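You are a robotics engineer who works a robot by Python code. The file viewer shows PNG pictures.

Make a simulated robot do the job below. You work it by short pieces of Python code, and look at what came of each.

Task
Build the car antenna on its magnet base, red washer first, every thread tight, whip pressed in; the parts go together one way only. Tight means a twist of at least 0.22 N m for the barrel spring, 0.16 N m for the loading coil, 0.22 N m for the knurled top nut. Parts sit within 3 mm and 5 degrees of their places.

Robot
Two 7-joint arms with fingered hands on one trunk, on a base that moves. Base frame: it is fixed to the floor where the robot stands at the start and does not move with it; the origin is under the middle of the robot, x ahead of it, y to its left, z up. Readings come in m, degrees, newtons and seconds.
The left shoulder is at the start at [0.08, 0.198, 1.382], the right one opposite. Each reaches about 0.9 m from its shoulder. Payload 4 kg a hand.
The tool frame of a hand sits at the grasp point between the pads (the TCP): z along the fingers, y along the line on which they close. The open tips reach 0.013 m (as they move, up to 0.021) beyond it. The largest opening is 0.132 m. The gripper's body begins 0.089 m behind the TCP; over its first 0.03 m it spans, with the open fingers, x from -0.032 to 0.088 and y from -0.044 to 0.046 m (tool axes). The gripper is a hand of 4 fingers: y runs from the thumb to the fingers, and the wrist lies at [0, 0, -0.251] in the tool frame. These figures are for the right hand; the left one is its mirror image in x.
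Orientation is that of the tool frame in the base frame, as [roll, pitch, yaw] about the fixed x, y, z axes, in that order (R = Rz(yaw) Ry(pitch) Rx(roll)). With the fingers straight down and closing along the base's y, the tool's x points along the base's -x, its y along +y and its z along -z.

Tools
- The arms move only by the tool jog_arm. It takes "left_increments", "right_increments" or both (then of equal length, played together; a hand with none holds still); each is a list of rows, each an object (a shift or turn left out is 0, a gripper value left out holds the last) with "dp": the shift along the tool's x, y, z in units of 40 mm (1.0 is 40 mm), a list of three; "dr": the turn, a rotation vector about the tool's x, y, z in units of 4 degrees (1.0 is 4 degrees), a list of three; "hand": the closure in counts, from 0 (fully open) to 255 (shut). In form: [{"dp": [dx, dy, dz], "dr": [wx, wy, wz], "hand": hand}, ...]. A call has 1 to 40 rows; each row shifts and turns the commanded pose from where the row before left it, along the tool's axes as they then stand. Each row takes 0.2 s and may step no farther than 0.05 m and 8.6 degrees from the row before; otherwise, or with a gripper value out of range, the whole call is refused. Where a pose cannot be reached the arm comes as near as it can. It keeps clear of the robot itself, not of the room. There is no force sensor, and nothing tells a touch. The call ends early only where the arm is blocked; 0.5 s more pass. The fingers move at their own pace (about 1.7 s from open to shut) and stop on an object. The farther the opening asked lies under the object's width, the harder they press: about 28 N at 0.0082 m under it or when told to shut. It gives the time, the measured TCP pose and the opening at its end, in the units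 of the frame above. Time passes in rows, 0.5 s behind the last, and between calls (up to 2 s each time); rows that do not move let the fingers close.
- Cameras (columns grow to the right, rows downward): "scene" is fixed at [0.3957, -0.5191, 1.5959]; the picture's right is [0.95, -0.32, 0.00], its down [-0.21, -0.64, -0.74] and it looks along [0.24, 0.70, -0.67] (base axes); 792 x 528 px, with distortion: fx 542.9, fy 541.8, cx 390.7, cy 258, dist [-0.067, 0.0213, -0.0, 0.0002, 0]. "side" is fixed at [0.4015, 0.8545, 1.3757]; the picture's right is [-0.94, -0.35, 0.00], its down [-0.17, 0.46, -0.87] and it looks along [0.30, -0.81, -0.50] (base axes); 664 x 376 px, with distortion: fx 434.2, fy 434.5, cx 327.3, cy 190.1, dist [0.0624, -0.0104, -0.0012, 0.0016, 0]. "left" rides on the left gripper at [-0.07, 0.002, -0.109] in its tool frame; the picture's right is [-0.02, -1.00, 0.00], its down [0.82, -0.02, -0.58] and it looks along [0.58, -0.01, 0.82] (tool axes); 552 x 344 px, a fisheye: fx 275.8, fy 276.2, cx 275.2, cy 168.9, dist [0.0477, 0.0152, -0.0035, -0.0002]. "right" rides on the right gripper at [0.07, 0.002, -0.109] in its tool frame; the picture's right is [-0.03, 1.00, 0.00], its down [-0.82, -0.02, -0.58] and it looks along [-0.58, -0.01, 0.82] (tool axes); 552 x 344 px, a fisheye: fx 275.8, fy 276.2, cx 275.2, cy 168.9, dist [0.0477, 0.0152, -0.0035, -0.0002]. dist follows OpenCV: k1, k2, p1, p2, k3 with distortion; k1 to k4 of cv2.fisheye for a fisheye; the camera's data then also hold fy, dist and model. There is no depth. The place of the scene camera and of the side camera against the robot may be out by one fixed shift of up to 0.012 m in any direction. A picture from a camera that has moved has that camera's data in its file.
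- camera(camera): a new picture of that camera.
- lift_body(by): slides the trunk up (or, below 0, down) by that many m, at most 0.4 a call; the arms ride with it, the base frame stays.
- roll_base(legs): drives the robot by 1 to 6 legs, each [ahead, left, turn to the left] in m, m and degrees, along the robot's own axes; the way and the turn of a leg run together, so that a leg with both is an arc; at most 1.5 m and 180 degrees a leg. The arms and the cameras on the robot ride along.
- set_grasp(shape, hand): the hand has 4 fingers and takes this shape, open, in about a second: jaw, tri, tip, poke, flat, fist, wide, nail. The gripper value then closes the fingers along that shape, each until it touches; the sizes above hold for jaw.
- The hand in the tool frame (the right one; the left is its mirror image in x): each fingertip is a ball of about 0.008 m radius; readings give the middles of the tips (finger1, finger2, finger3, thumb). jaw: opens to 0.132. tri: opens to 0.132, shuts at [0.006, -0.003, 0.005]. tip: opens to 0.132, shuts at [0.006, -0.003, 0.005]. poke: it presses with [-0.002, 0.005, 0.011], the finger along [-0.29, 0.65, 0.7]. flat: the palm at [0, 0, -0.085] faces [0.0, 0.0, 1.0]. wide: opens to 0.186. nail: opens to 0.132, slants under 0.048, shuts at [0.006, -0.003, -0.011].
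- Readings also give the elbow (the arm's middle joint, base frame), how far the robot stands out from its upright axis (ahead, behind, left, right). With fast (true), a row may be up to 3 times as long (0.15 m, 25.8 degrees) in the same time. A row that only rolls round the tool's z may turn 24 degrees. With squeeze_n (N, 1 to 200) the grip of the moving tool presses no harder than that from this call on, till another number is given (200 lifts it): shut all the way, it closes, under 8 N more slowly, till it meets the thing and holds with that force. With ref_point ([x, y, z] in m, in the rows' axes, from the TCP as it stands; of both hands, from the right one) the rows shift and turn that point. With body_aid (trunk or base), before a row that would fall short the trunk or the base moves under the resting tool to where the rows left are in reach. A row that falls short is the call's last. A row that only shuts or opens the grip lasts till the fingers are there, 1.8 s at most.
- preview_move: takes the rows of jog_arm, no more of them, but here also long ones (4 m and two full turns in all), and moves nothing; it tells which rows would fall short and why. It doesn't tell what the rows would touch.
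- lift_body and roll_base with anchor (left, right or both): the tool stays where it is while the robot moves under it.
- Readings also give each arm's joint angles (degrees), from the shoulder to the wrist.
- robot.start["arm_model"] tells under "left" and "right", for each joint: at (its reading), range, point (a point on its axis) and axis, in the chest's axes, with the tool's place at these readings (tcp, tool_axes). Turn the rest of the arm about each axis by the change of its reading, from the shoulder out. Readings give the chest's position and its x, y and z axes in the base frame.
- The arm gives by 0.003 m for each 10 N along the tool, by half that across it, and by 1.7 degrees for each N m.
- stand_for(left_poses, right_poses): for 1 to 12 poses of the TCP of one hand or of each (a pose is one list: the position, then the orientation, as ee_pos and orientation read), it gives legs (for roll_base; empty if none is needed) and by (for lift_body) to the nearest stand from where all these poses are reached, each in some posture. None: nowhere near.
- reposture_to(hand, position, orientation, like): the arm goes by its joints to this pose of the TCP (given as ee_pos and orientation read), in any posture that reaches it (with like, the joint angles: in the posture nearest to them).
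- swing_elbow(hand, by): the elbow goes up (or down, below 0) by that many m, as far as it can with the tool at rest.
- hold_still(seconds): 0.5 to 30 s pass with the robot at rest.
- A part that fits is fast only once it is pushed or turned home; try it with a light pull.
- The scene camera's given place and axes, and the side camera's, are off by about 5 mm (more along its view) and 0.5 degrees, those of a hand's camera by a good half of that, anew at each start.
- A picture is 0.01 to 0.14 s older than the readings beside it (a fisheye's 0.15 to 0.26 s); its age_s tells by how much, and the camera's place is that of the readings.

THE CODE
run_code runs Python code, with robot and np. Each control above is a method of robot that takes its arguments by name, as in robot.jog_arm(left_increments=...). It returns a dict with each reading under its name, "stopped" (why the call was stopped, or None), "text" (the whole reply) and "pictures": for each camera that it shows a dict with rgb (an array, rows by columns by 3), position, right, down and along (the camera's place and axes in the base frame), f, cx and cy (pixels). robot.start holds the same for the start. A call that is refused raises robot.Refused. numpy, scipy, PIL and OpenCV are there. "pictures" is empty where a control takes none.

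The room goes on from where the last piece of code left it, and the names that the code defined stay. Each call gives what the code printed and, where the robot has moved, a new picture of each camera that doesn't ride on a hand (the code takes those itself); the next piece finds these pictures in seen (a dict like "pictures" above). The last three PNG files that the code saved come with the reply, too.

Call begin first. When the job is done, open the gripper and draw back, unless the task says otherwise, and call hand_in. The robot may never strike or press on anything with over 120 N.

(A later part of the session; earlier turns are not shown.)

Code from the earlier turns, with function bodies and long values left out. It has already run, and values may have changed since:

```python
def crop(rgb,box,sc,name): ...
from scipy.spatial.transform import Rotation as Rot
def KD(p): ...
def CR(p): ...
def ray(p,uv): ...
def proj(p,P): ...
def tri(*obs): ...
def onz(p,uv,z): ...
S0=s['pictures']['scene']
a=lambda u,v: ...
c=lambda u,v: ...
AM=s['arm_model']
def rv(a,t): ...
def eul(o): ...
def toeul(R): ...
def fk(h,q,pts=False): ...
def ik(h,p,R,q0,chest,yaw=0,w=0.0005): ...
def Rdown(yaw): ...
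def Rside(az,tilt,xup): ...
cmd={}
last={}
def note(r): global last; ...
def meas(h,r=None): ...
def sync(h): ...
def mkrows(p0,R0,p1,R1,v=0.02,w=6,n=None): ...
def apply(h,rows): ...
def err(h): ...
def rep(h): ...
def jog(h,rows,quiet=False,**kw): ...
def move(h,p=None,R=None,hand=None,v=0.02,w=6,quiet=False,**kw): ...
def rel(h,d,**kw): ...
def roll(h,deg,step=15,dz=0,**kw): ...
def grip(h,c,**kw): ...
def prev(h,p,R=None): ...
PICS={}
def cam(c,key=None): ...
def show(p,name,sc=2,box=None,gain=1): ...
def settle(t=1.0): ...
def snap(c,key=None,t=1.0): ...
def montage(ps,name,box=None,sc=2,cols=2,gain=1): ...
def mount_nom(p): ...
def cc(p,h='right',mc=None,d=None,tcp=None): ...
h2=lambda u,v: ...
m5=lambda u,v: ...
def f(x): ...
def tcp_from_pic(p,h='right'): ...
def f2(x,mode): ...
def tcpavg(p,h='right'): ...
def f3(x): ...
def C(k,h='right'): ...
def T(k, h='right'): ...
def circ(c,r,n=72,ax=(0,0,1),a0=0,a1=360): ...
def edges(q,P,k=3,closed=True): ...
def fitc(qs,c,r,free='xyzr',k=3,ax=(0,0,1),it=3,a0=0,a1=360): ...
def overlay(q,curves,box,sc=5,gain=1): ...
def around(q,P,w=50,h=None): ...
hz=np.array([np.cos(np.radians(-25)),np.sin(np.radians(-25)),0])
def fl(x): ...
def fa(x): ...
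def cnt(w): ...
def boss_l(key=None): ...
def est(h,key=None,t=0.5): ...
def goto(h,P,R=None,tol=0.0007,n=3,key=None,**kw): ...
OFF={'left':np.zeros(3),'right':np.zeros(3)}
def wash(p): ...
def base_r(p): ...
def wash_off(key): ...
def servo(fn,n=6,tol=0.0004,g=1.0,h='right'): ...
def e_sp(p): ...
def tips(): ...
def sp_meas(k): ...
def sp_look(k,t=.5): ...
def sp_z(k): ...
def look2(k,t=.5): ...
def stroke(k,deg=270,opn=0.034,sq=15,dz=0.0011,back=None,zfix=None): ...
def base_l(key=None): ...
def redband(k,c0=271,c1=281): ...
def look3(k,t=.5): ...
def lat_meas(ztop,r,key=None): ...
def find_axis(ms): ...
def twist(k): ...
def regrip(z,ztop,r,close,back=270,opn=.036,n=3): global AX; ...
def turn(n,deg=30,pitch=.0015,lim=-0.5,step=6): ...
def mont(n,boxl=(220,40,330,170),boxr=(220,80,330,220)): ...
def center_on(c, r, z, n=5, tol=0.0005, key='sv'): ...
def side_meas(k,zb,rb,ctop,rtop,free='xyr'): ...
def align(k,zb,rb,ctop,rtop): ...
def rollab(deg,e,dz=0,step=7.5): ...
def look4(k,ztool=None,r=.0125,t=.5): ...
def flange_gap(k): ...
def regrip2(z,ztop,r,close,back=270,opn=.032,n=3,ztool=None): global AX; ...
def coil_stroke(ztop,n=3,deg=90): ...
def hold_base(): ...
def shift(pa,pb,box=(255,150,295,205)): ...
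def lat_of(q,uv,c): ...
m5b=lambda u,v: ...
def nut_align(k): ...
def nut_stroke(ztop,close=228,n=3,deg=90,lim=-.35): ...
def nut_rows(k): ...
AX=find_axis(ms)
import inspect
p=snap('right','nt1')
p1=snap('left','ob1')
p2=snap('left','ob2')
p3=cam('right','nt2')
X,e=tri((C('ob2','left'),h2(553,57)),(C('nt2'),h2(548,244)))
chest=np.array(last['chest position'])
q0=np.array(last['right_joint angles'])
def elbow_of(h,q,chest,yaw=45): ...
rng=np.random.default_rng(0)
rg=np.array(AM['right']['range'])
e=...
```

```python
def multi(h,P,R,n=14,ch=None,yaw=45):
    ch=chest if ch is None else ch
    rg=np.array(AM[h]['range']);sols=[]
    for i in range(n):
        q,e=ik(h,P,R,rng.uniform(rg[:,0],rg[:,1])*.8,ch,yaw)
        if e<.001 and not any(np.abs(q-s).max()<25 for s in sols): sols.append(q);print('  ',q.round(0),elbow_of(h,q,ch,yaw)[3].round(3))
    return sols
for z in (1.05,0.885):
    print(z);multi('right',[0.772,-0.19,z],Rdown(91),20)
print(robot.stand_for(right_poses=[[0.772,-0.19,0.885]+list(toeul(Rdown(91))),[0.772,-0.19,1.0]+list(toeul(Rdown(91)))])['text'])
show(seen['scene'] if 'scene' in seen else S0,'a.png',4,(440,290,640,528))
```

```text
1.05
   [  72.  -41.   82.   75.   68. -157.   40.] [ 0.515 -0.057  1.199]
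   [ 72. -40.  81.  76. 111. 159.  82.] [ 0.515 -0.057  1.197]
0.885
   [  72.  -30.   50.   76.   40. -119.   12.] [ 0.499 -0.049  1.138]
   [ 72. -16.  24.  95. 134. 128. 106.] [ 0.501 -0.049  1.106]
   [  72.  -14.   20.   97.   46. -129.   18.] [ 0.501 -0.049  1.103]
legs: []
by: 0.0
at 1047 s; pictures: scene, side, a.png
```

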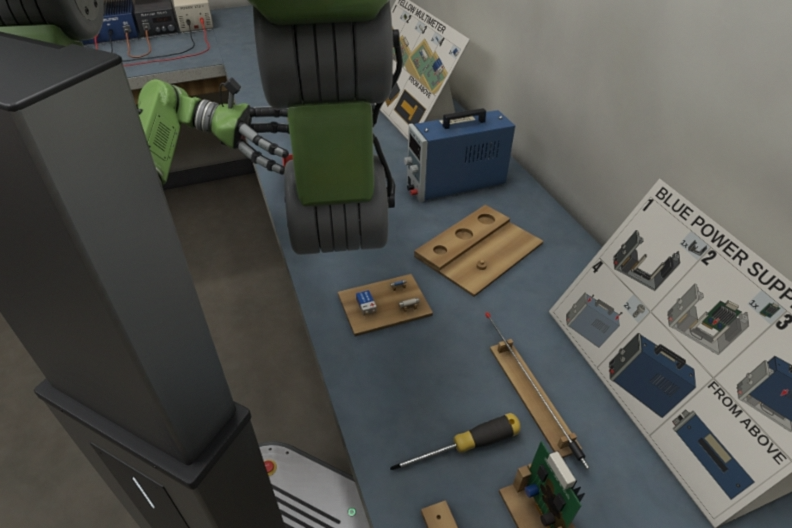

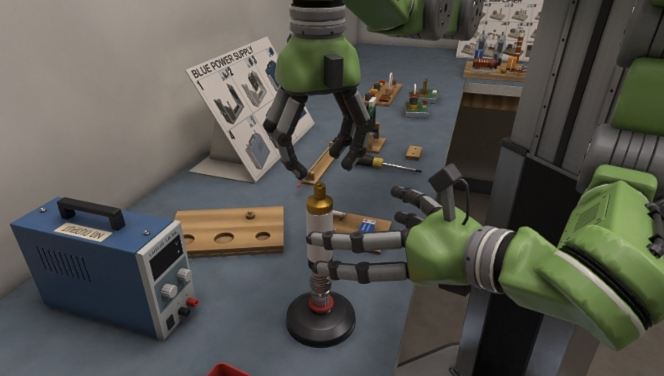

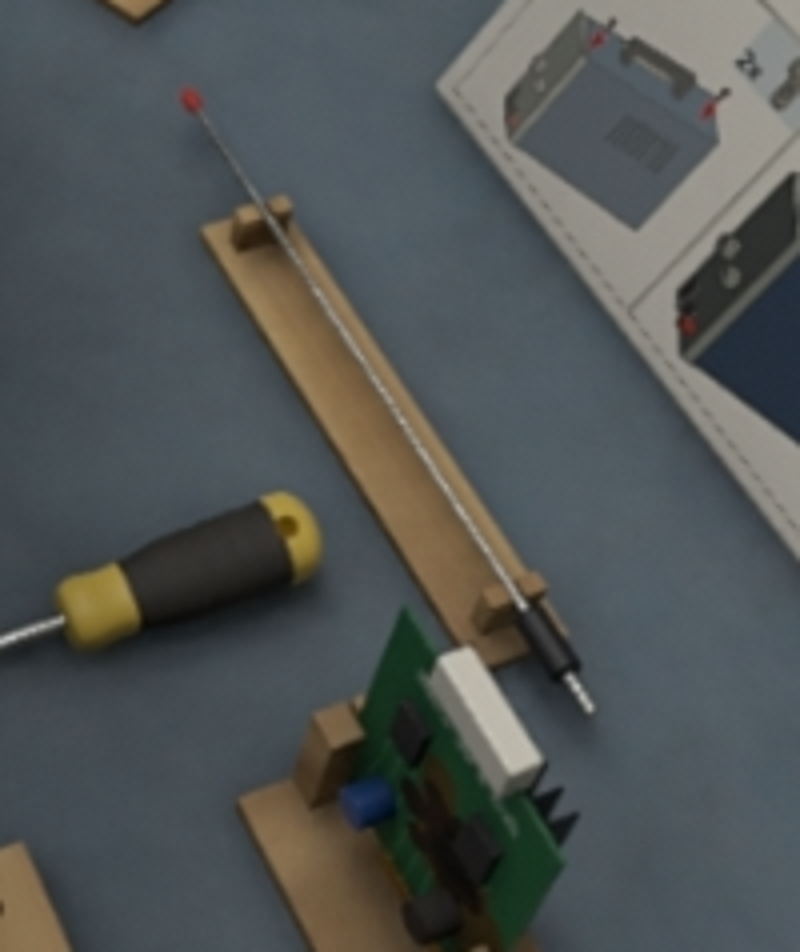

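```python
def simpath(h,wps,q0,n=6):
    q=np.array(q0,float);p0,R0=wps[0]
    for p1,R1 in wps[1:]:
        w=Rot.from_matrix(R0.T@R1).as_rotvec()
        for s in np.linspace(0,1,n+1)[1:]:
            q,e=ik(h,np.array(p0)+s*(np.array(p1)-np.array(p0)),R0@Rot.from_rotvec(w*s).as_matrix(),q,chest,45)
        print('  ',np.round(p1,3),q.round(0),'e %.4f'%e,elbow_of(h,q,chest)[3].round(3));p0,R0=p1,R1
    return q
W=[cmd['right'],([0.66,0.25,1.135],Rdown(0)),([0.68,0.22,1.12],Rdown(50)),([0.70,0.30,1.17],Rside(55,45,1)),([0.72,0.38,1.25],Rside(55,0,1))]
simpath('right',W,q0)
def prevw(h,W):
    rows=[]
    for (p0,R0),(p1,R1) in zip(W[:-1],W[1:]):
        d=R0.T@(np.array(p1)-np.array(p0));w=Rot.from_matrix(R0.T@R1).as_rotvec()
        rows+=mkrows(np.array(p0,float),R0,np.array(p1,float),R1,0.08,15)
    print(len(rows),robot.preview_move(**{h+'_increments':rows})['text'])
prevw('right',W)
multi('right',[0.66,0.36,1.25],Rside(100,0,1))
```

```text
[0.66  0.25  1.135] [ -15.  -42.   95.   70.  106.  164. -104.] e 0.0240 [ 0.513 -0.006  1.232]
   [0.68 0.22 1.12] [  -9.  -45.   95.   72.  106.  164. -160.] e 0.0169 [ 0.509 -0.019  1.23 ]
   [0.7  0.3  1.17] [ -17.  -33.   52.  120.  137.  115. -124.] e 0.0000 [ 0.49  -0.046  1.141]
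   [0.72 0.38 1.25] [-24. -34.  39. 116. 144.  39. -78.] e 0.0000 [ 0.474 -0.088  1.126]
15 right hand would fall short: row 1, 2, 3, 4, 5, 6, 7, 8, 9 (row 1: joint 3, 6 at its end (1 is at the shoulder); short by 0.016 m and 4.0 degrees; another posture of the arm reaches the last pose; with body_aid the robot looks for a place from which the rows are in reach)
right fingertips at the last pose, as now bent (base frame): [[0.749, 0.365, 1.276], [0.75, 0.365, 1.24], [0.699, 0.4, 1.24], [0.699, 0.4, 1.277]]
   [   9.  -64.   91.   75. -117.   76.  172.] [ 0.457 -0.069  1.222]
   [  9. -26.  35. 113.  98. -80.  58.] [ 0.48  -0.052  1.118]
   [   9.  -19.   23.  121. -129.   81. -165.] [ 0.486 -0.048  1.105]
at 1047 s; pictures: scene, side
```

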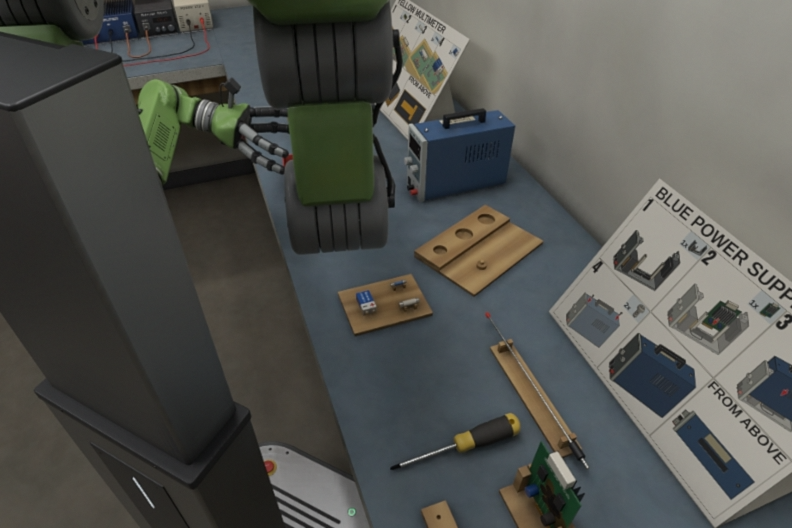

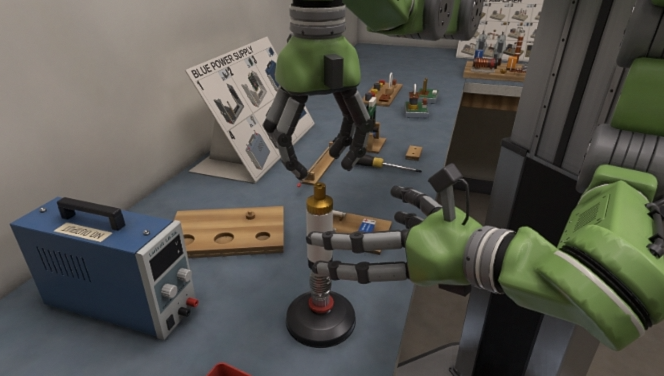

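```python
def tiltout(az,deg):
    a=np.radians(az);ax=np.array([np.sin(a),-np.cos(a),0]);return Rot.from_rotvec(ax*np.radians(deg)).as_matrix()
print((tiltout(60,25)@Rdown(0))[:,2])
W=[cmd['right'],([0.63,0.42,1.18],tiltout(60,25)@Rdown(320)),([0.69,0.38,1.21],tiltout(60,50)@Rdown(10)),([0.72,0.38,1.25],Rside(60,0,1))]
simpath('right',W,q0);prevw('right',W)
```

```text
[ 0.2113  0.366  -0.9063]
   [0.63 0.42 1.18] [-32.  -9.  72.  71. 116. 143. -33.] e 0.0000 [0.522 0.091 1.22 ]
   [0.69 0.38 1.21] [-23. -18.  50. 112. 135. 116. -74.] e 0.0000 [0.516 0.019 1.146]
   [0.72 0.38 1.25] [-18. -30.  31. 121. 164.  38. -94.] e 0.0000 [ 0.47  -0.085  1.117]
11 every row is in reach
right fingertips at the last pose, as now bent (base frame): [[0.75, 0.368, 1.276], [0.751, 0.368, 1.24], [0.697, 0.399, 1.24], [0.697, 0.399, 1.277]]
at 1047 s; pictures: scene, side
```

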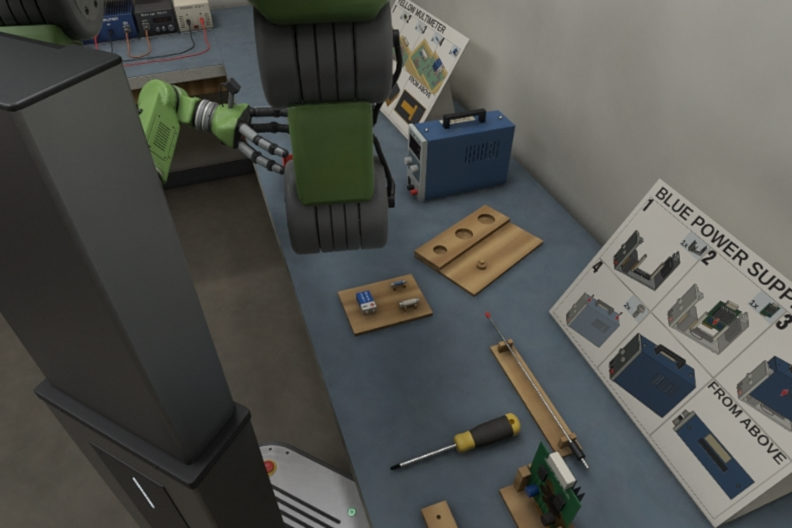

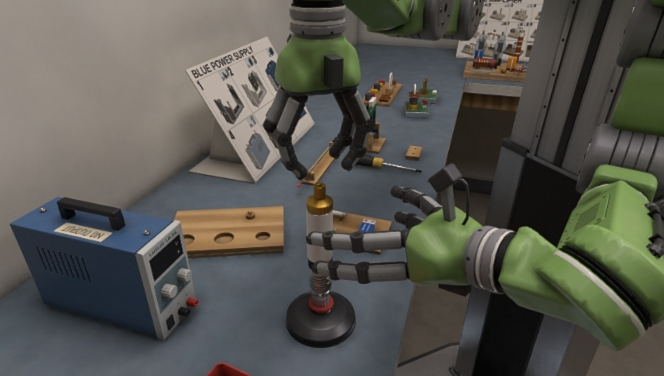

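```python
for p,R in W[1:]: move('right',p,R)
print(last['right_elbow'],last['chest position'])
try:
    r=note(robot.reposture_to(hand='right',position=[0.68,0.37,1.26],orientation=list(toeul(Rside(90,0,1))),like=[0,-28,35,113,98,-60,50]));print(r['stopped']);sync('right');rep('right');print(last['right_elbow'])
except robot.Refused as e: print(e)
```

```text
right pos [0.6325 0.4178 1.1882] ori [-155.6, 3.9, -39.2] err mm [ 2.5 -2.2  8.2] deg [-0.26  0.33 -0.02] w 0.0452 q [-32. -13.  83.  63. 119. 139. -30.] t 1048.5
right pos [0.6924 0.3785 1.2176] ori [-137.8, -29.7, -1.8] err mm [ 2.4 -1.5  7.6] deg [-0.26  0.23 -0.04] w 0.0452 q [-23. -36.  77.  95. 140. 104. -67.] t 1051.4
right pos [0.7211 0.3786 1.2566] ori [139.7, -89.8, 100.1] err mm [ 1.1 -1.4  6.6] deg [-0.2  -0.15 -0.13] w 0.0452 q [-18. -44.  52. 110. 164.  33. -92.] t 1054.1
[0.4676, -0.0947, 1.1477] [0.2944, 0.0389, 1.4277]
None
right pos [0.68   0.3696 1.261 ] ori [111.7, -89.9, 158.4] err mm [0. 0. 0.] deg [0. 0. 0.] w 0.0452 q [  4. -39.  52. 107.  85. -65.  55.] t 1057.2
[0.465, -0.0642, 1.1385]
at 1057 s; pictures: scene, side
```

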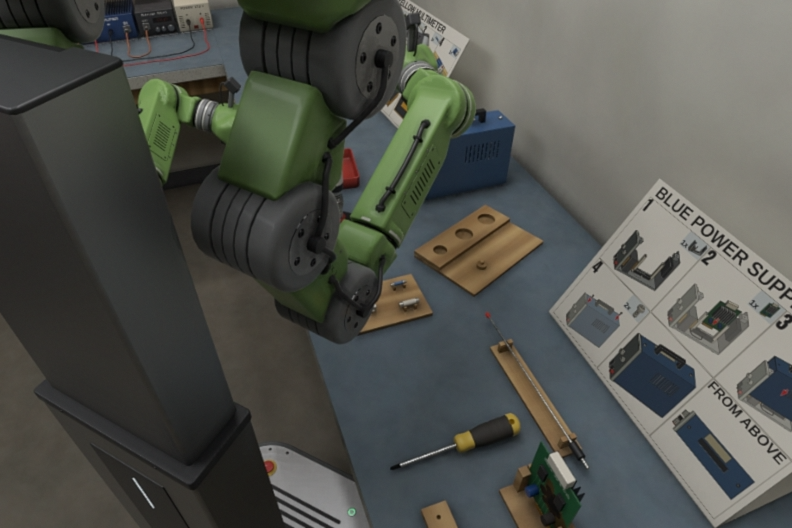

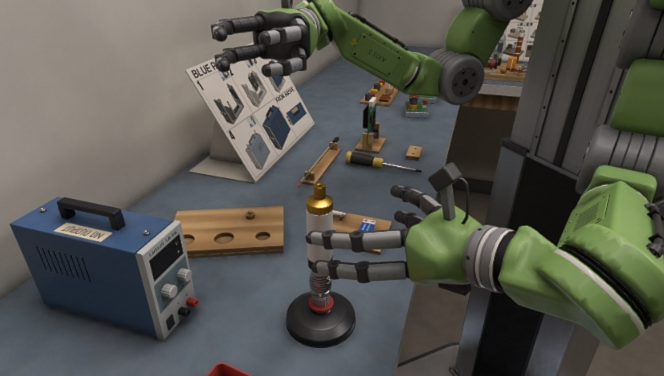

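```python
chest=np.array(last['chest position']);q0=np.array(last['right_joint angles'])
W=[cmd['right'],([0.76,0.22,1.18],Rside(90,25,1)),([0.77,0.03,1.08],Rside(90,60,1)),([0.77,-0.10,1.02],Rdown(90))]
simpath('right',W,q0);prevw('right',W)
```

```text
[0.76 0.22 1.18] [  37.  -30.   49.  108.  107. -122.   79.] e 0.0000 [ 0.496 -0.045  1.133]
   [0.77 0.03 1.08] [  55.  -50.   83.   83.  105. -161.   77.] e 0.0000 [ 0.485 -0.044  1.196]
   [ 0.77 -0.1   1.02] [  56.  -46.   75.   86.   63. -152.   52.] e 0.0000 [ 0.482 -0.044  1.179]
8 every row is in reach
right fingertips at the last pose, as now bent (base frame): [[0.799, -0.082, 1.013], [0.8, -0.118, 1.012], [0.738, -0.117, 1.013], [0.738, -0.08, 1.013]]
at 1057 s; pictures: scene, side
```

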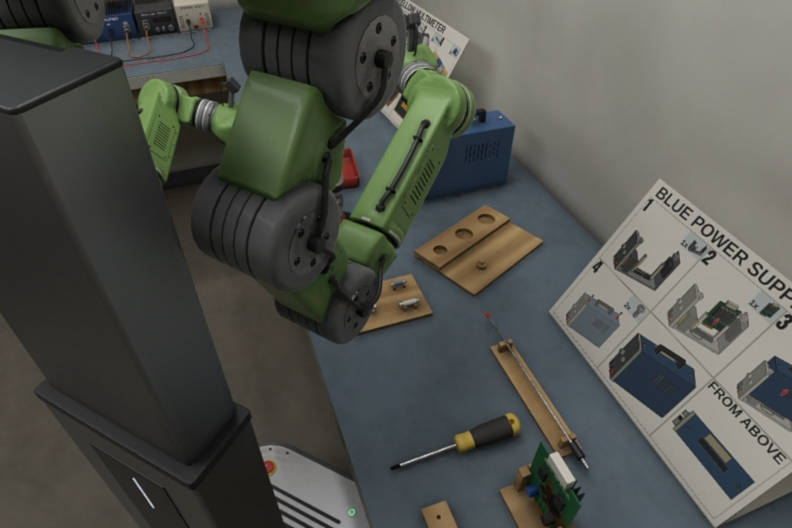

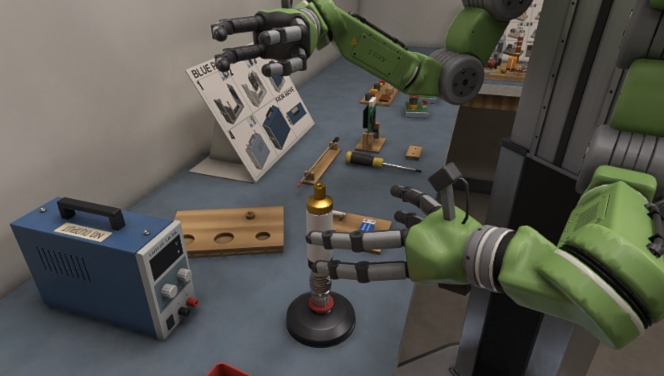

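```python
move('right',*W[1]);move('right',[0.77,0.03,1.06],Rside(90,62,1));pa=snap('right','w0')
move('right',[0.77,-0.02,0.99],Rdown(90));pb=snap('right','w1')
move('right',[0.772,-0.15,0.97],Rdown(90));pc=snap('right','w2')
show(pa,'a.png',2);show(pb,'b.png',2);show(pc,'c.png',2)
```

```text
right pos [0.761  0.2198 1.1785] ori [-179.3, -64.8, 89.4] err mm [ 1.  -0.2 -1.5] deg [ 0.16 -0.2   0.26] w 0.0452 q [  37.  -39.   63.   98.  106. -120.   74.] t 1059.7
STOPPED stopped in row 3 (right hand): the arm was blocked (arm near the robot's body); the commanded pose is now the measured one
time_s: 1060.7
left_ee_pos: [0.5045, 0.4249, 1.0758]
left_orientation: [179.7, 75.1, 154.7]
left_width: 0.132
left_shape: jaw
left_fingertips: [[-0.0185, 0.0743, 0.0046], [0.0184, 0.0751, 0.0053], [0.0175, -0.0738, 0.005], [-0.0183, -0.0744, 0.0044]]
left_joint angles: [31.0, -26.4, 38.3, 89.1, 124.0, -129.9, 54.8]
left_elbow: [0.2113, 0.2288, 1.1177]
right_ee_pos: [0.7622, 0.1998, 1.1658]
right_orientation: [-179.4, -61.2, 89.4]
right_width: 0.0452
right_shape: jaw
right_fingertips: [[0.0182, 0.0308, 0.0048], [-0.0184, 0.031, 0.0063], [-0.0176, -0.0315, 0.0055], [0.0195, -0.0313, 0.0042]]
right_joint angles: [39.9, -40.8, 65.3, 96.6, 106.8, -125.4, 74.2]
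right_elbow: [0.4835, -0.045, 1.1579]
right joints allow a turn about the tool's z of: [0.0, -260.0]
trunk travel left (down, up): [-0.835, 0.005]
robot x, y, heading: [0.2937, 0.038, 45.1]
stands out: [0.507, 0.275, 0.408, 0.425]
chest position: [0.2954, 0.039, 1.4241]
chest axes: [[0.7072, 0.707, -0.001], [-0.707, 0.7072, -0.0001], [0.0007, 0.0008, 1.0]]
stopped in row 3 (right hand): the arm was blocked (arm near the robot's body); the commanded pose is now the measured one
right pos [0.7622 0.1998 1.1658] ori [-179.4, -61.2, 89.4] err mm [ -7.8 169.8 105.8] deg [ 0.16 33.2   0.26] w 0.0452 q [  40.  -41.   65.   97.  107. -125.   74.] t 1060.7
Traceback (most recent call last):
  File "code112", line 1, in <module>
    move('right',*W[1]);move('right',[0.77,0.03,1.06],Rside(90,62,1));pa=snap('right','w0')
                        ~~~~^^^^^^^^^^^^^^^^^^^^^^^^^^^^^^^^^^^^^^^^^
  File "code6", line 40, in move
    return jog(h,rows,quiet,**kw)
  File "code6", line 33, in jog
    print(r['text']);rep(h);raise RuntimeError('stopped')
                            ^^^^^^^^^^^^^^^^^^^^^^^^^^^^^
RuntimeError: stopped
at 1061 s; pictures: scene, side
```

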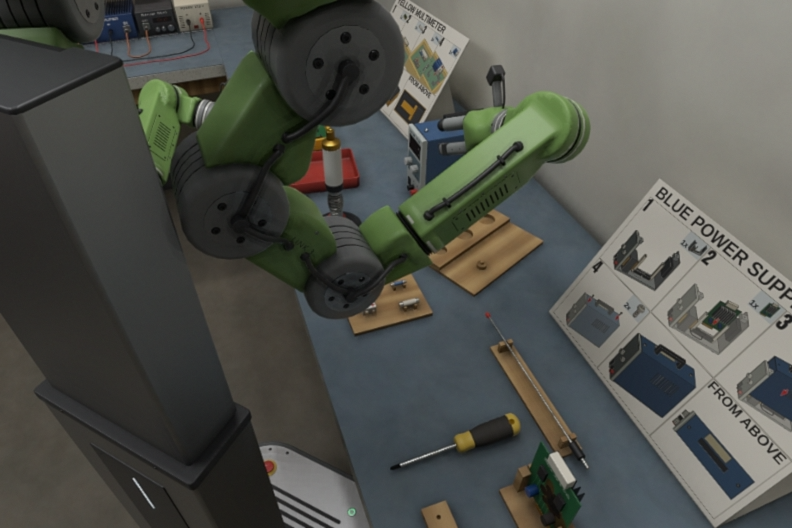

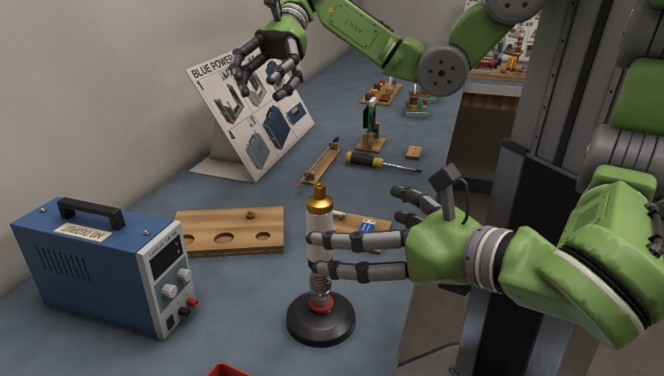

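```python
sync('right')
r=note(robot.swing_elbow(hand='right',by=-0.045));print(r['stopped'],last['right_elbow']);rep('right');sync('right')
chest=np.array(last['chest position'])
for P,R in [([0.77,0.10,1.10],Rside(90,45,1)),([0.77,0.03,1.02],Rside(90,62,1)),([0.77,-0.02,0.99],Rdown(90)),([0.772,-0.15,0.97],Rdown(90))]:
    print(P);multi('right',P,R,10)
```

```text
None [0.5073, -0.0452, 1.1183]
right pos [0.7623 0.2006 1.1663] ori [-179.4, -61.2, 89.6] err mm [0.1 0.8 0.5] deg [ 0.18 -0.   -0.1 ] w 0.0452 q [  40.  -29.   52.  107.  113. -132.   86.] t 1062.0
[0.77, 0.1, 1.1]
   [  51.  -44.   73.   90.  115. -153.   82.] [ 0.488 -0.046  1.159]
[0.77, 0.03, 1.02]
   [  53.  -46.   72.   86.   93. -151.   66.] [ 0.478 -0.044  1.158]
[0.77, -0.02, 0.99]
   [  40.  -46.   71.   87.   61. -149.   66.] [ 0.476 -0.048  1.156]
[0.772, -0.15, 0.97]
   [  65.  -41.   69.   82.   56. -143.   36.] [ 0.492 -0.046  1.15 ]
at 1062 s; pictures: scene, side
```

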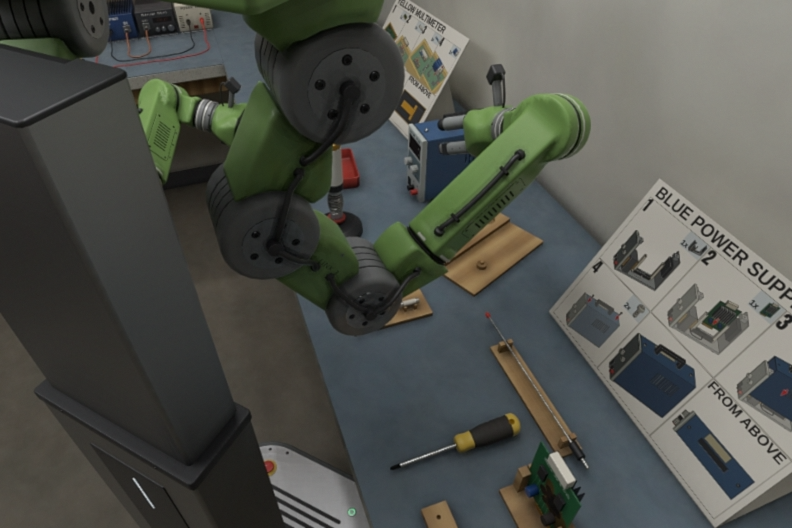

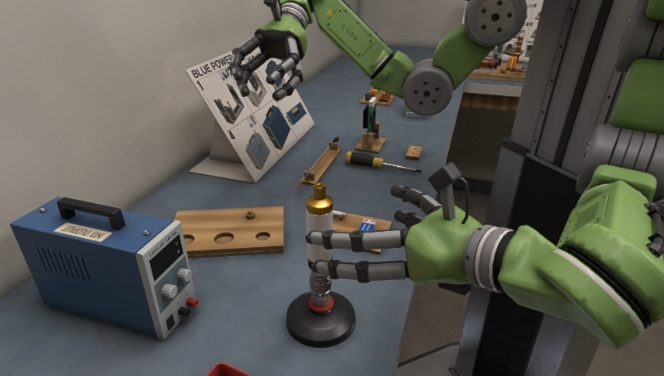

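```python
def keep_elbow(lim=-31):
    if last['right_joint angles'][1]<lim:
        r=note(robot.swing_elbow(hand='right',by=-0.03));print('swing',r['stopped'],last['right_joint angles'],last['chest position'])
for P,R in [([0.765,0.19,1.10],Rside(90,30,1)),([0.765,0.17,1.03],Rside(90,35,1)),([0.77,0.10,0.99],Rside(90,50,1)),([0.77,0.04,0.97],Rside(90,65,1))]:
    move('right',P,R);keep_elbow()
pa=snap('right','w0');show(pa,'a.png',2);print(last['right_elbow'],last['chest position'])
```

```text
right pos [0.7658 0.1896 1.098 ] ori [179.7, -60.0, 90.4] err mm [ 0.8 -0.4 -2. ] deg [ 0.05  0.   -0.2 ] w 0.0452 q [  41.  -30.   43.  105.  106. -126.   70.] t 1063.1
right pos [0.7651 0.1701 1.0296] ori [179.9, -55.0, 89.9] err mm [ 0.1  0.1 -0.4] deg [-0.18 -0.    0.06] w 0.0452 q [  43.  -30.   38.  101.   98. -123.   58.] t 1064.5
right pos [0.7688 0.0992 0.9884] ori [-179.7, -40.2, 89.7] err mm [-1.2 -0.8 -1.6] deg [0.11 0.2  0.23] w 0.0452 q [  49.  -31.   40.   99.   93. -136.   61.] t 1066.0
right pos [0.7698 0.0406 0.9683] ori [179.8, -25.3, 90.0] err mm [-0.2  0.6 -1.7] deg [-0.2  0.3  0. ] w 0.0452 q [  50.  -32.   43.  100.   84. -144.   62.] t 1067.3
swing None [49.5, -26.2, 35.6, 107.1, 94.1, -155.0, 74.1] [0.2956, 0.0384, 1.4022]
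[0.4792, -0.0448, 1.0927] [0.2955, 0.0385, 1.4021]
at 1070 s; pictures: scene, side, a.png
```

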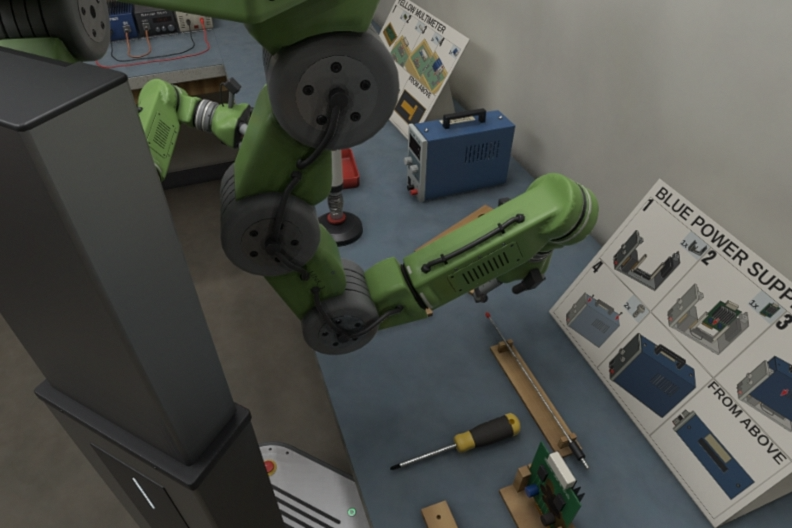

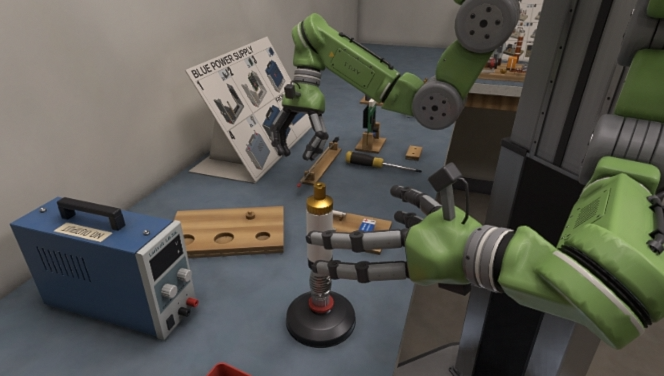

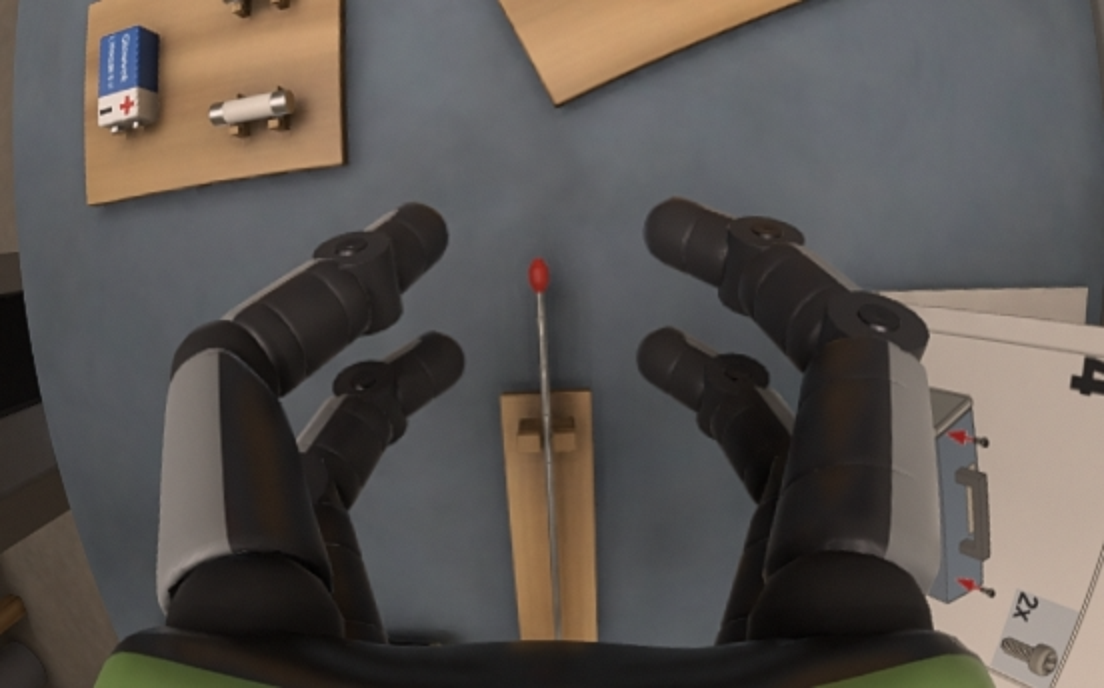

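```python
move('right',[0.771,-0.08,0.95],Rdown(90));keep_elbow(-34);pb=snap('right','w1')
move('right',[0.771,-0.16,0.94],Rdown(90));keep_elbow(-34);pc=snap('right','w2')
move('right',[0.771,-0.225,0.94],Rdown(90));keep_elbow(-34);pd=snap('right','w3')
show(pb,'a.png',2);show(pc,'b.png',2);show(pd,'c.png',2)
```

```text
right pos [ 0.7711 -0.0791  0.9493] ori [179.7, -0.2, 89.8] err mm [ 0.1  0.9 -0.7] deg [-0.3  0.2  0.2] w 0.0452 q [  52.  -28.   38.  103.   60. -148.   53.] t 1071.9
right pos [ 0.7696 -0.1603  0.9391] ori [180.0, -0.2, 89.6] err mm [-1.4 -0.3 -0.9] deg [-0.   0.2  0.4] w 0.0452 q [  68.  -23.   34.  100.   59. -146.   37.] t 1074.3
right pos [ 0.7713 -0.2246  0.9388] ori [179.8, -0.1, 89.7] err mm [ 0.3  0.4 -1.2] deg [-0.2  0.1  0.3] w 0.0452 q [  78.  -16.   33.   95.   59. -146.   26.] t 1076.7
at 1078 s; pictures: scene, side, a.png, b.png, c.png
```

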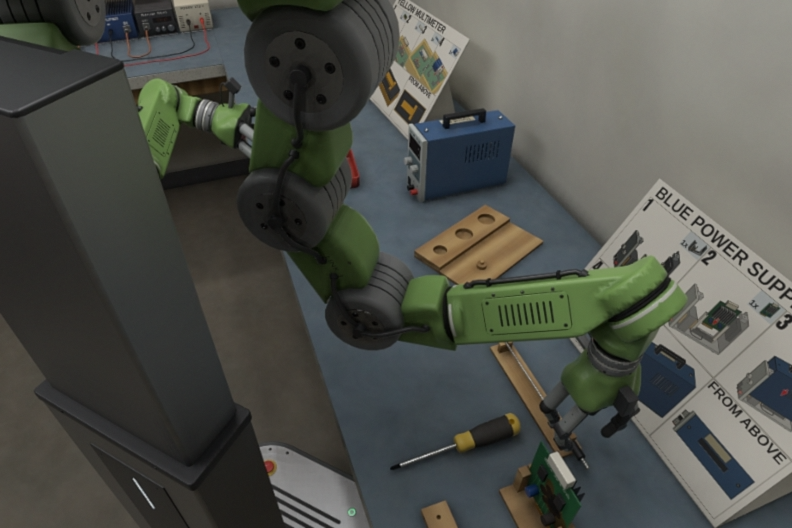

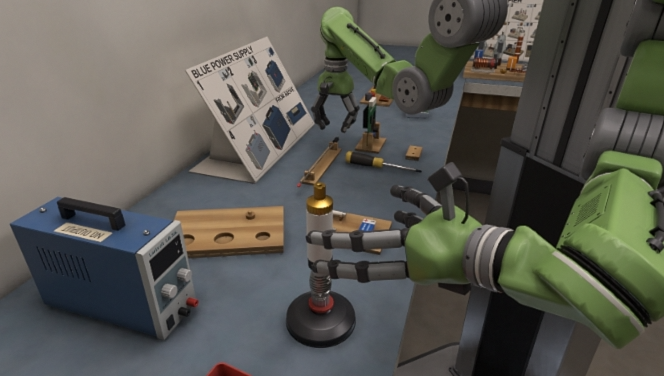

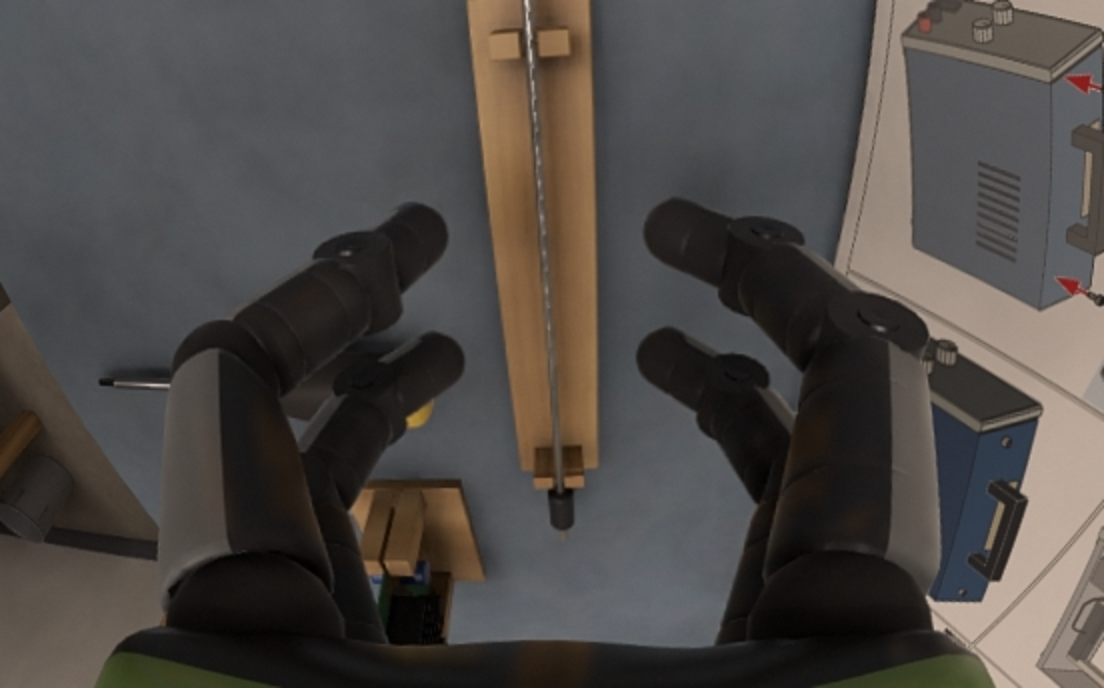

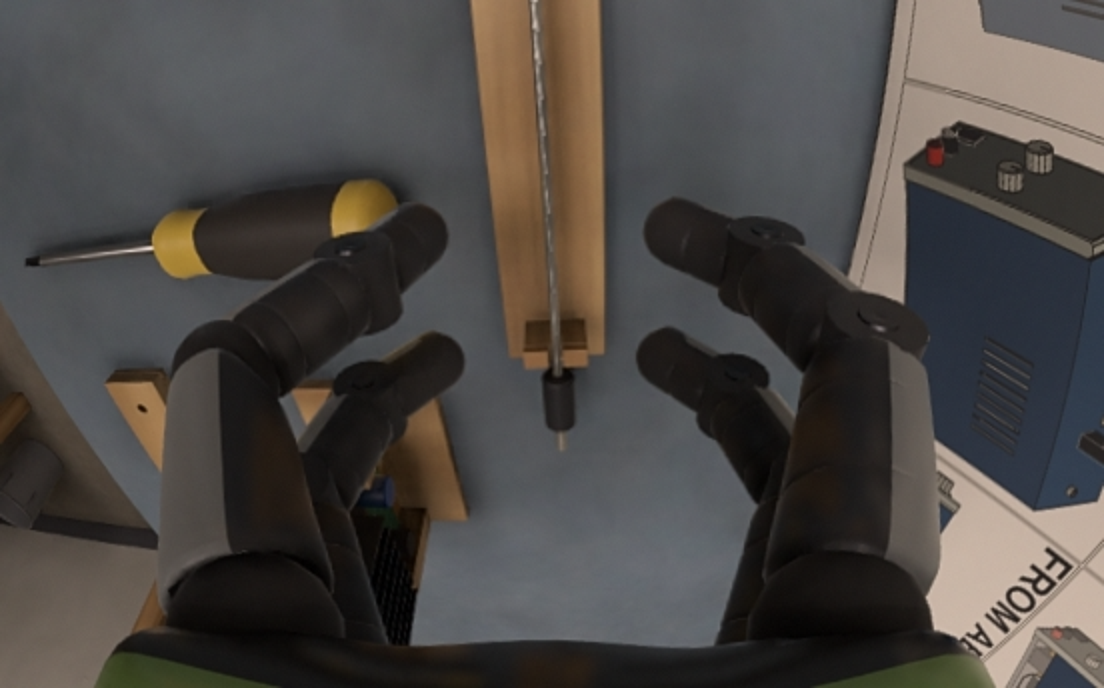

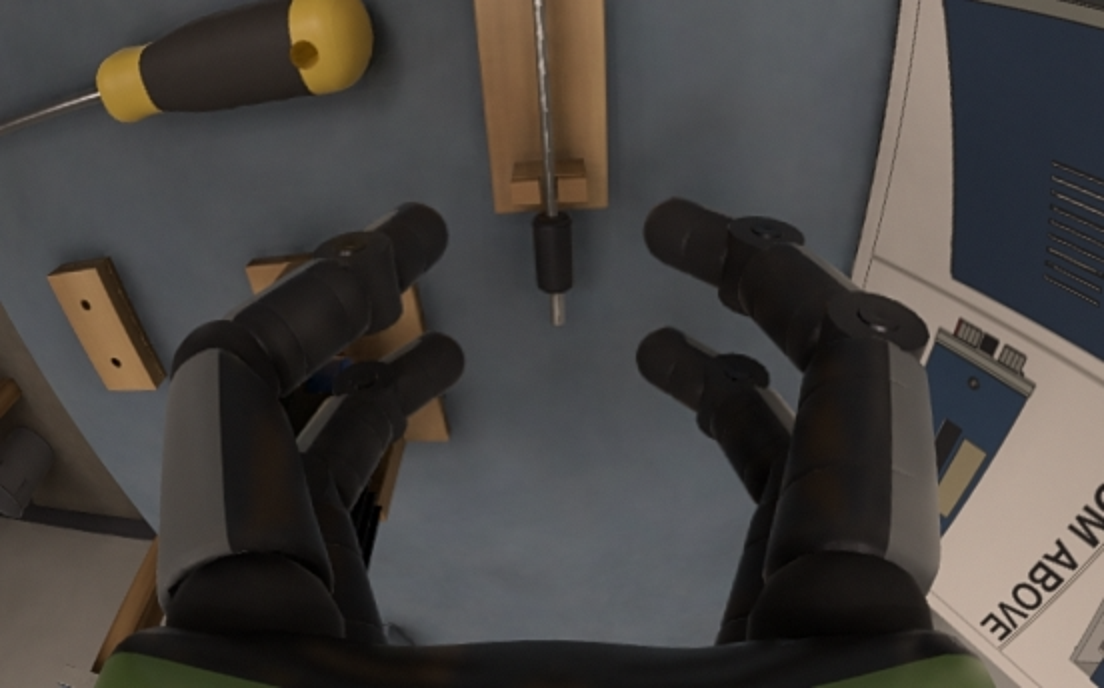

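```python
move('right',[0.795,-0.215,0.94],Rdown(90),quiet=True);pe=snap('right','w4')
montage([PICS['w1'],PICS['w2'],PICS['w3'],PICS['w4']],'a.png',[(250,190,310,290),(250,140,310,240),(245,70,305,170),(210,80,270,180)],6,cols=4,gain=1.8)
show(pe,'b.png',2)
```

```text
at 1080 s; pictures: scene, side, a.png, b.png
```

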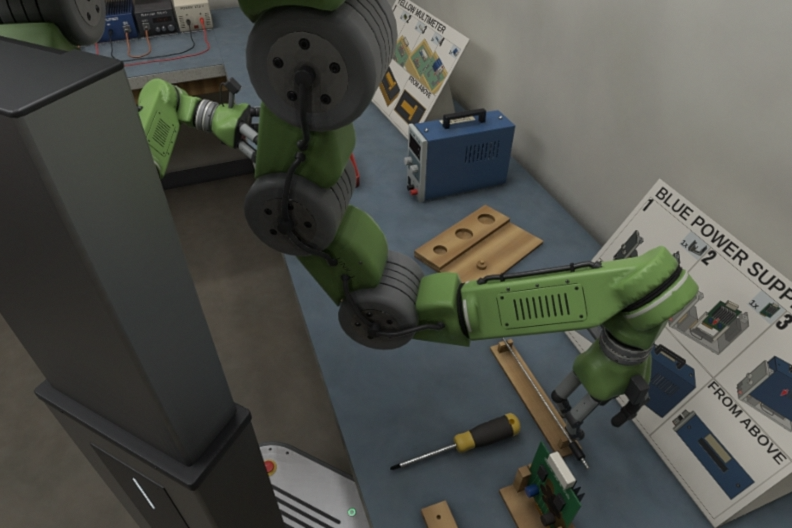

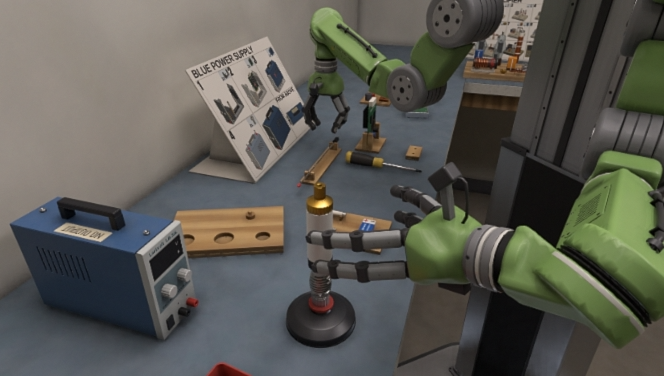

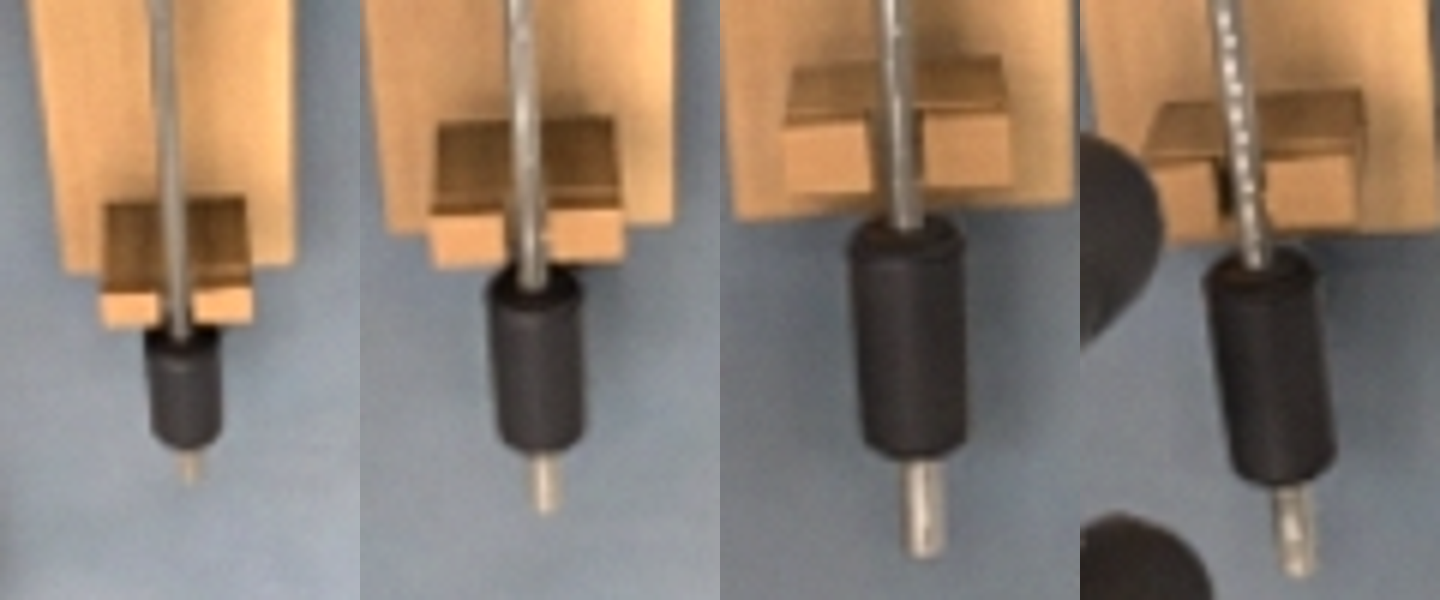

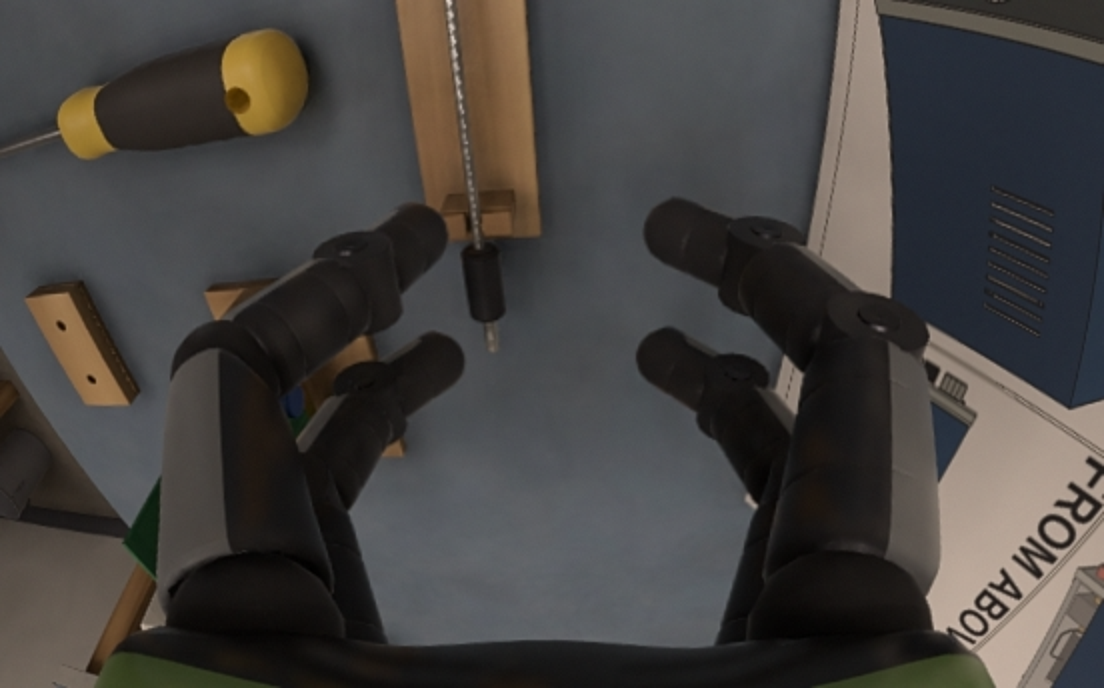

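```python
B=[(250,190),(250,140),(245,70),(210,80)];K=['w1','w2','w3','w4']
def m6(i,u,v): return (B[i][0]+(u-360*i)/6-.5,B[i][1]+v/6-.5)
def t6(*pts): 
    X,e=tri(*[(C(K[i]),m6(i,*uv)) for i,uv in enumerate(pts) if uv]);return X.round(4),e
print('rod enters sleeve',t6((179,335),(533,286),(907,222),(1256,263)))
print('plug end',t6((191,477),(546,505),(926,549),(1299,569)))
print('sup top corner +x,-y',t6((253,322),(626,260),(1012,186),(1357,226)))
print('sup top corner +x,+y',t6((252,288),(625,208),(1008,112),(1355,155)))
print('sup top corner -x,-y',t6((103,326),(434,267),(788,192),None))
print('sup bottom +x,+y',t6((246,198),(613,117),(1002,57),(1362,90)))
print('board corner',t6((296,264),(673,222),(1073,203),None))
ball=onz(C('w0'),h2(539,275),0.885);print('ball',ball)
for k,uvs in [('w0',[(540,300),(547,430),(557,620)]),('w1',[(528,10),(541,200),(553,400)]),('w2',[(536,10),(547,200),(556,340)]),('w3',[(539,10),(551,200)]),('w4',[(450,10),(474,220)])]:
    print(k,[onz(C(k),h2(*uv),0.885).round(4).tolist() for uv in uvs])
print('sleeve w',onz(C('w3'),m6(2,851,260),.885),onz(C('w3'),m6(2,964,255),.885),onz(C('w3'),m6(2,862,435),.885),onz(C('w3'),m6(2,969,430),.885))
print('plug w',onz(C('w3'),m6(2,904,500),.885),onz(C('w3'),m6(2,945,500),.885),'rod',onz(C('w3'),m6(2,880,30),.885),onz(C('w3'),m6(2,913,30),.885))
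```

```text
rod enters sleeve (array([ 0.7722, -0.2215,  0.886 ]), [0.0005, 0.0005, 0.001, 0.0002])
plug end (array([ 0.7733, -0.2628,  0.8856]), [0.0004, 0.0009, 0.001, 0.0003])
sup top corner +x,-y (array([ 0.7837, -0.217 ,  0.8872]), [0.0002, 0.0006, 0.0005, 0.0003])
sup top corner +x,+y (array([ 0.7836, -0.2093,  0.8866]), [0.0003, 0.0005, 0.0003, 0.0])
sup top corner -x,-y (array([ 0.7601, -0.2172,  0.8871]), [0.0005, 0.0006, 0.001])
sup bottom +x,+y (array([ 0.7835, -0.2092,  0.8668]), [0.0003, 0.0009, 0.0009, 0.0003])
board corner (array([ 0.7922, -0.2278,  0.8654]), [0.0004, 0.001, 0.0006])
ball [0.7655 0.0442 0.885 ]
w0 [[0.7656, 0.0346, 0.885], [0.7669, -0.0182, 0.885], [0.7689, -0.1141, 0.885]]
w1 [[0.7669, -0.0136, 0.885], [0.7685, -0.0746, 0.885], [0.7701, -0.1624, 0.885]]
w2 [[0.769, -0.0939, 0.885], [0.7702, -0.1514, 0.885], [0.7716, -0.2053, 0.885]]
w3 [[0.7713, -0.1597, 0.885], [0.7729, -0.2172, 0.885]]
w4 [[0.77, -0.1479, 0.885], [0.7713, -0.2122, 0.885]]
sleeve w [ 0.7671 -0.2262  0.885 ] [ 0.7792 -0.226   0.885 ] [ 0.7674 -0.2478  0.885 ] [ 0.7795 -0.2475  0.885 ]
plug w [ 0.7719 -0.2567  0.885 ] [ 0.7767 -0.2568  0.885 ] rod [ 0.7711 -0.2009  0.885 ] [ 0.7744 -0.201   0.885 ]
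at 1080 s; pictures: none, as the robot has not moved
```

```python
RW=Rdown(91.45);OFF['right']=np.array([0.,0,0.001])
grip('right',cnt(.026),quiet=True)
goto('right',[0.7721,-0.2145,0.912],RW,key='w5')
show(PICS['w5'],'a.png',2);print(last['right_fingertips'])
q=T('w5');t,R=tcpavg(PICS['w5'])
```

```text
right at [ 0.7714 -0.2145  0.9121] err [-0.7  0.   0.1] off [-0.6 -0.8  2.2] tries 2 tilt [ 0.15  0.11 -0.02] q [  76.  -15.   28.   96.   53. -138.   20.]
[[0.0181, 0.021, 0.005], [-0.0179, 0.0211, 0.0053], [-0.0175, -0.0201, 0.0056], [0.019, -0.0215, 0.0049]]
at 1084 s; pictures: scene, side, a.png
```

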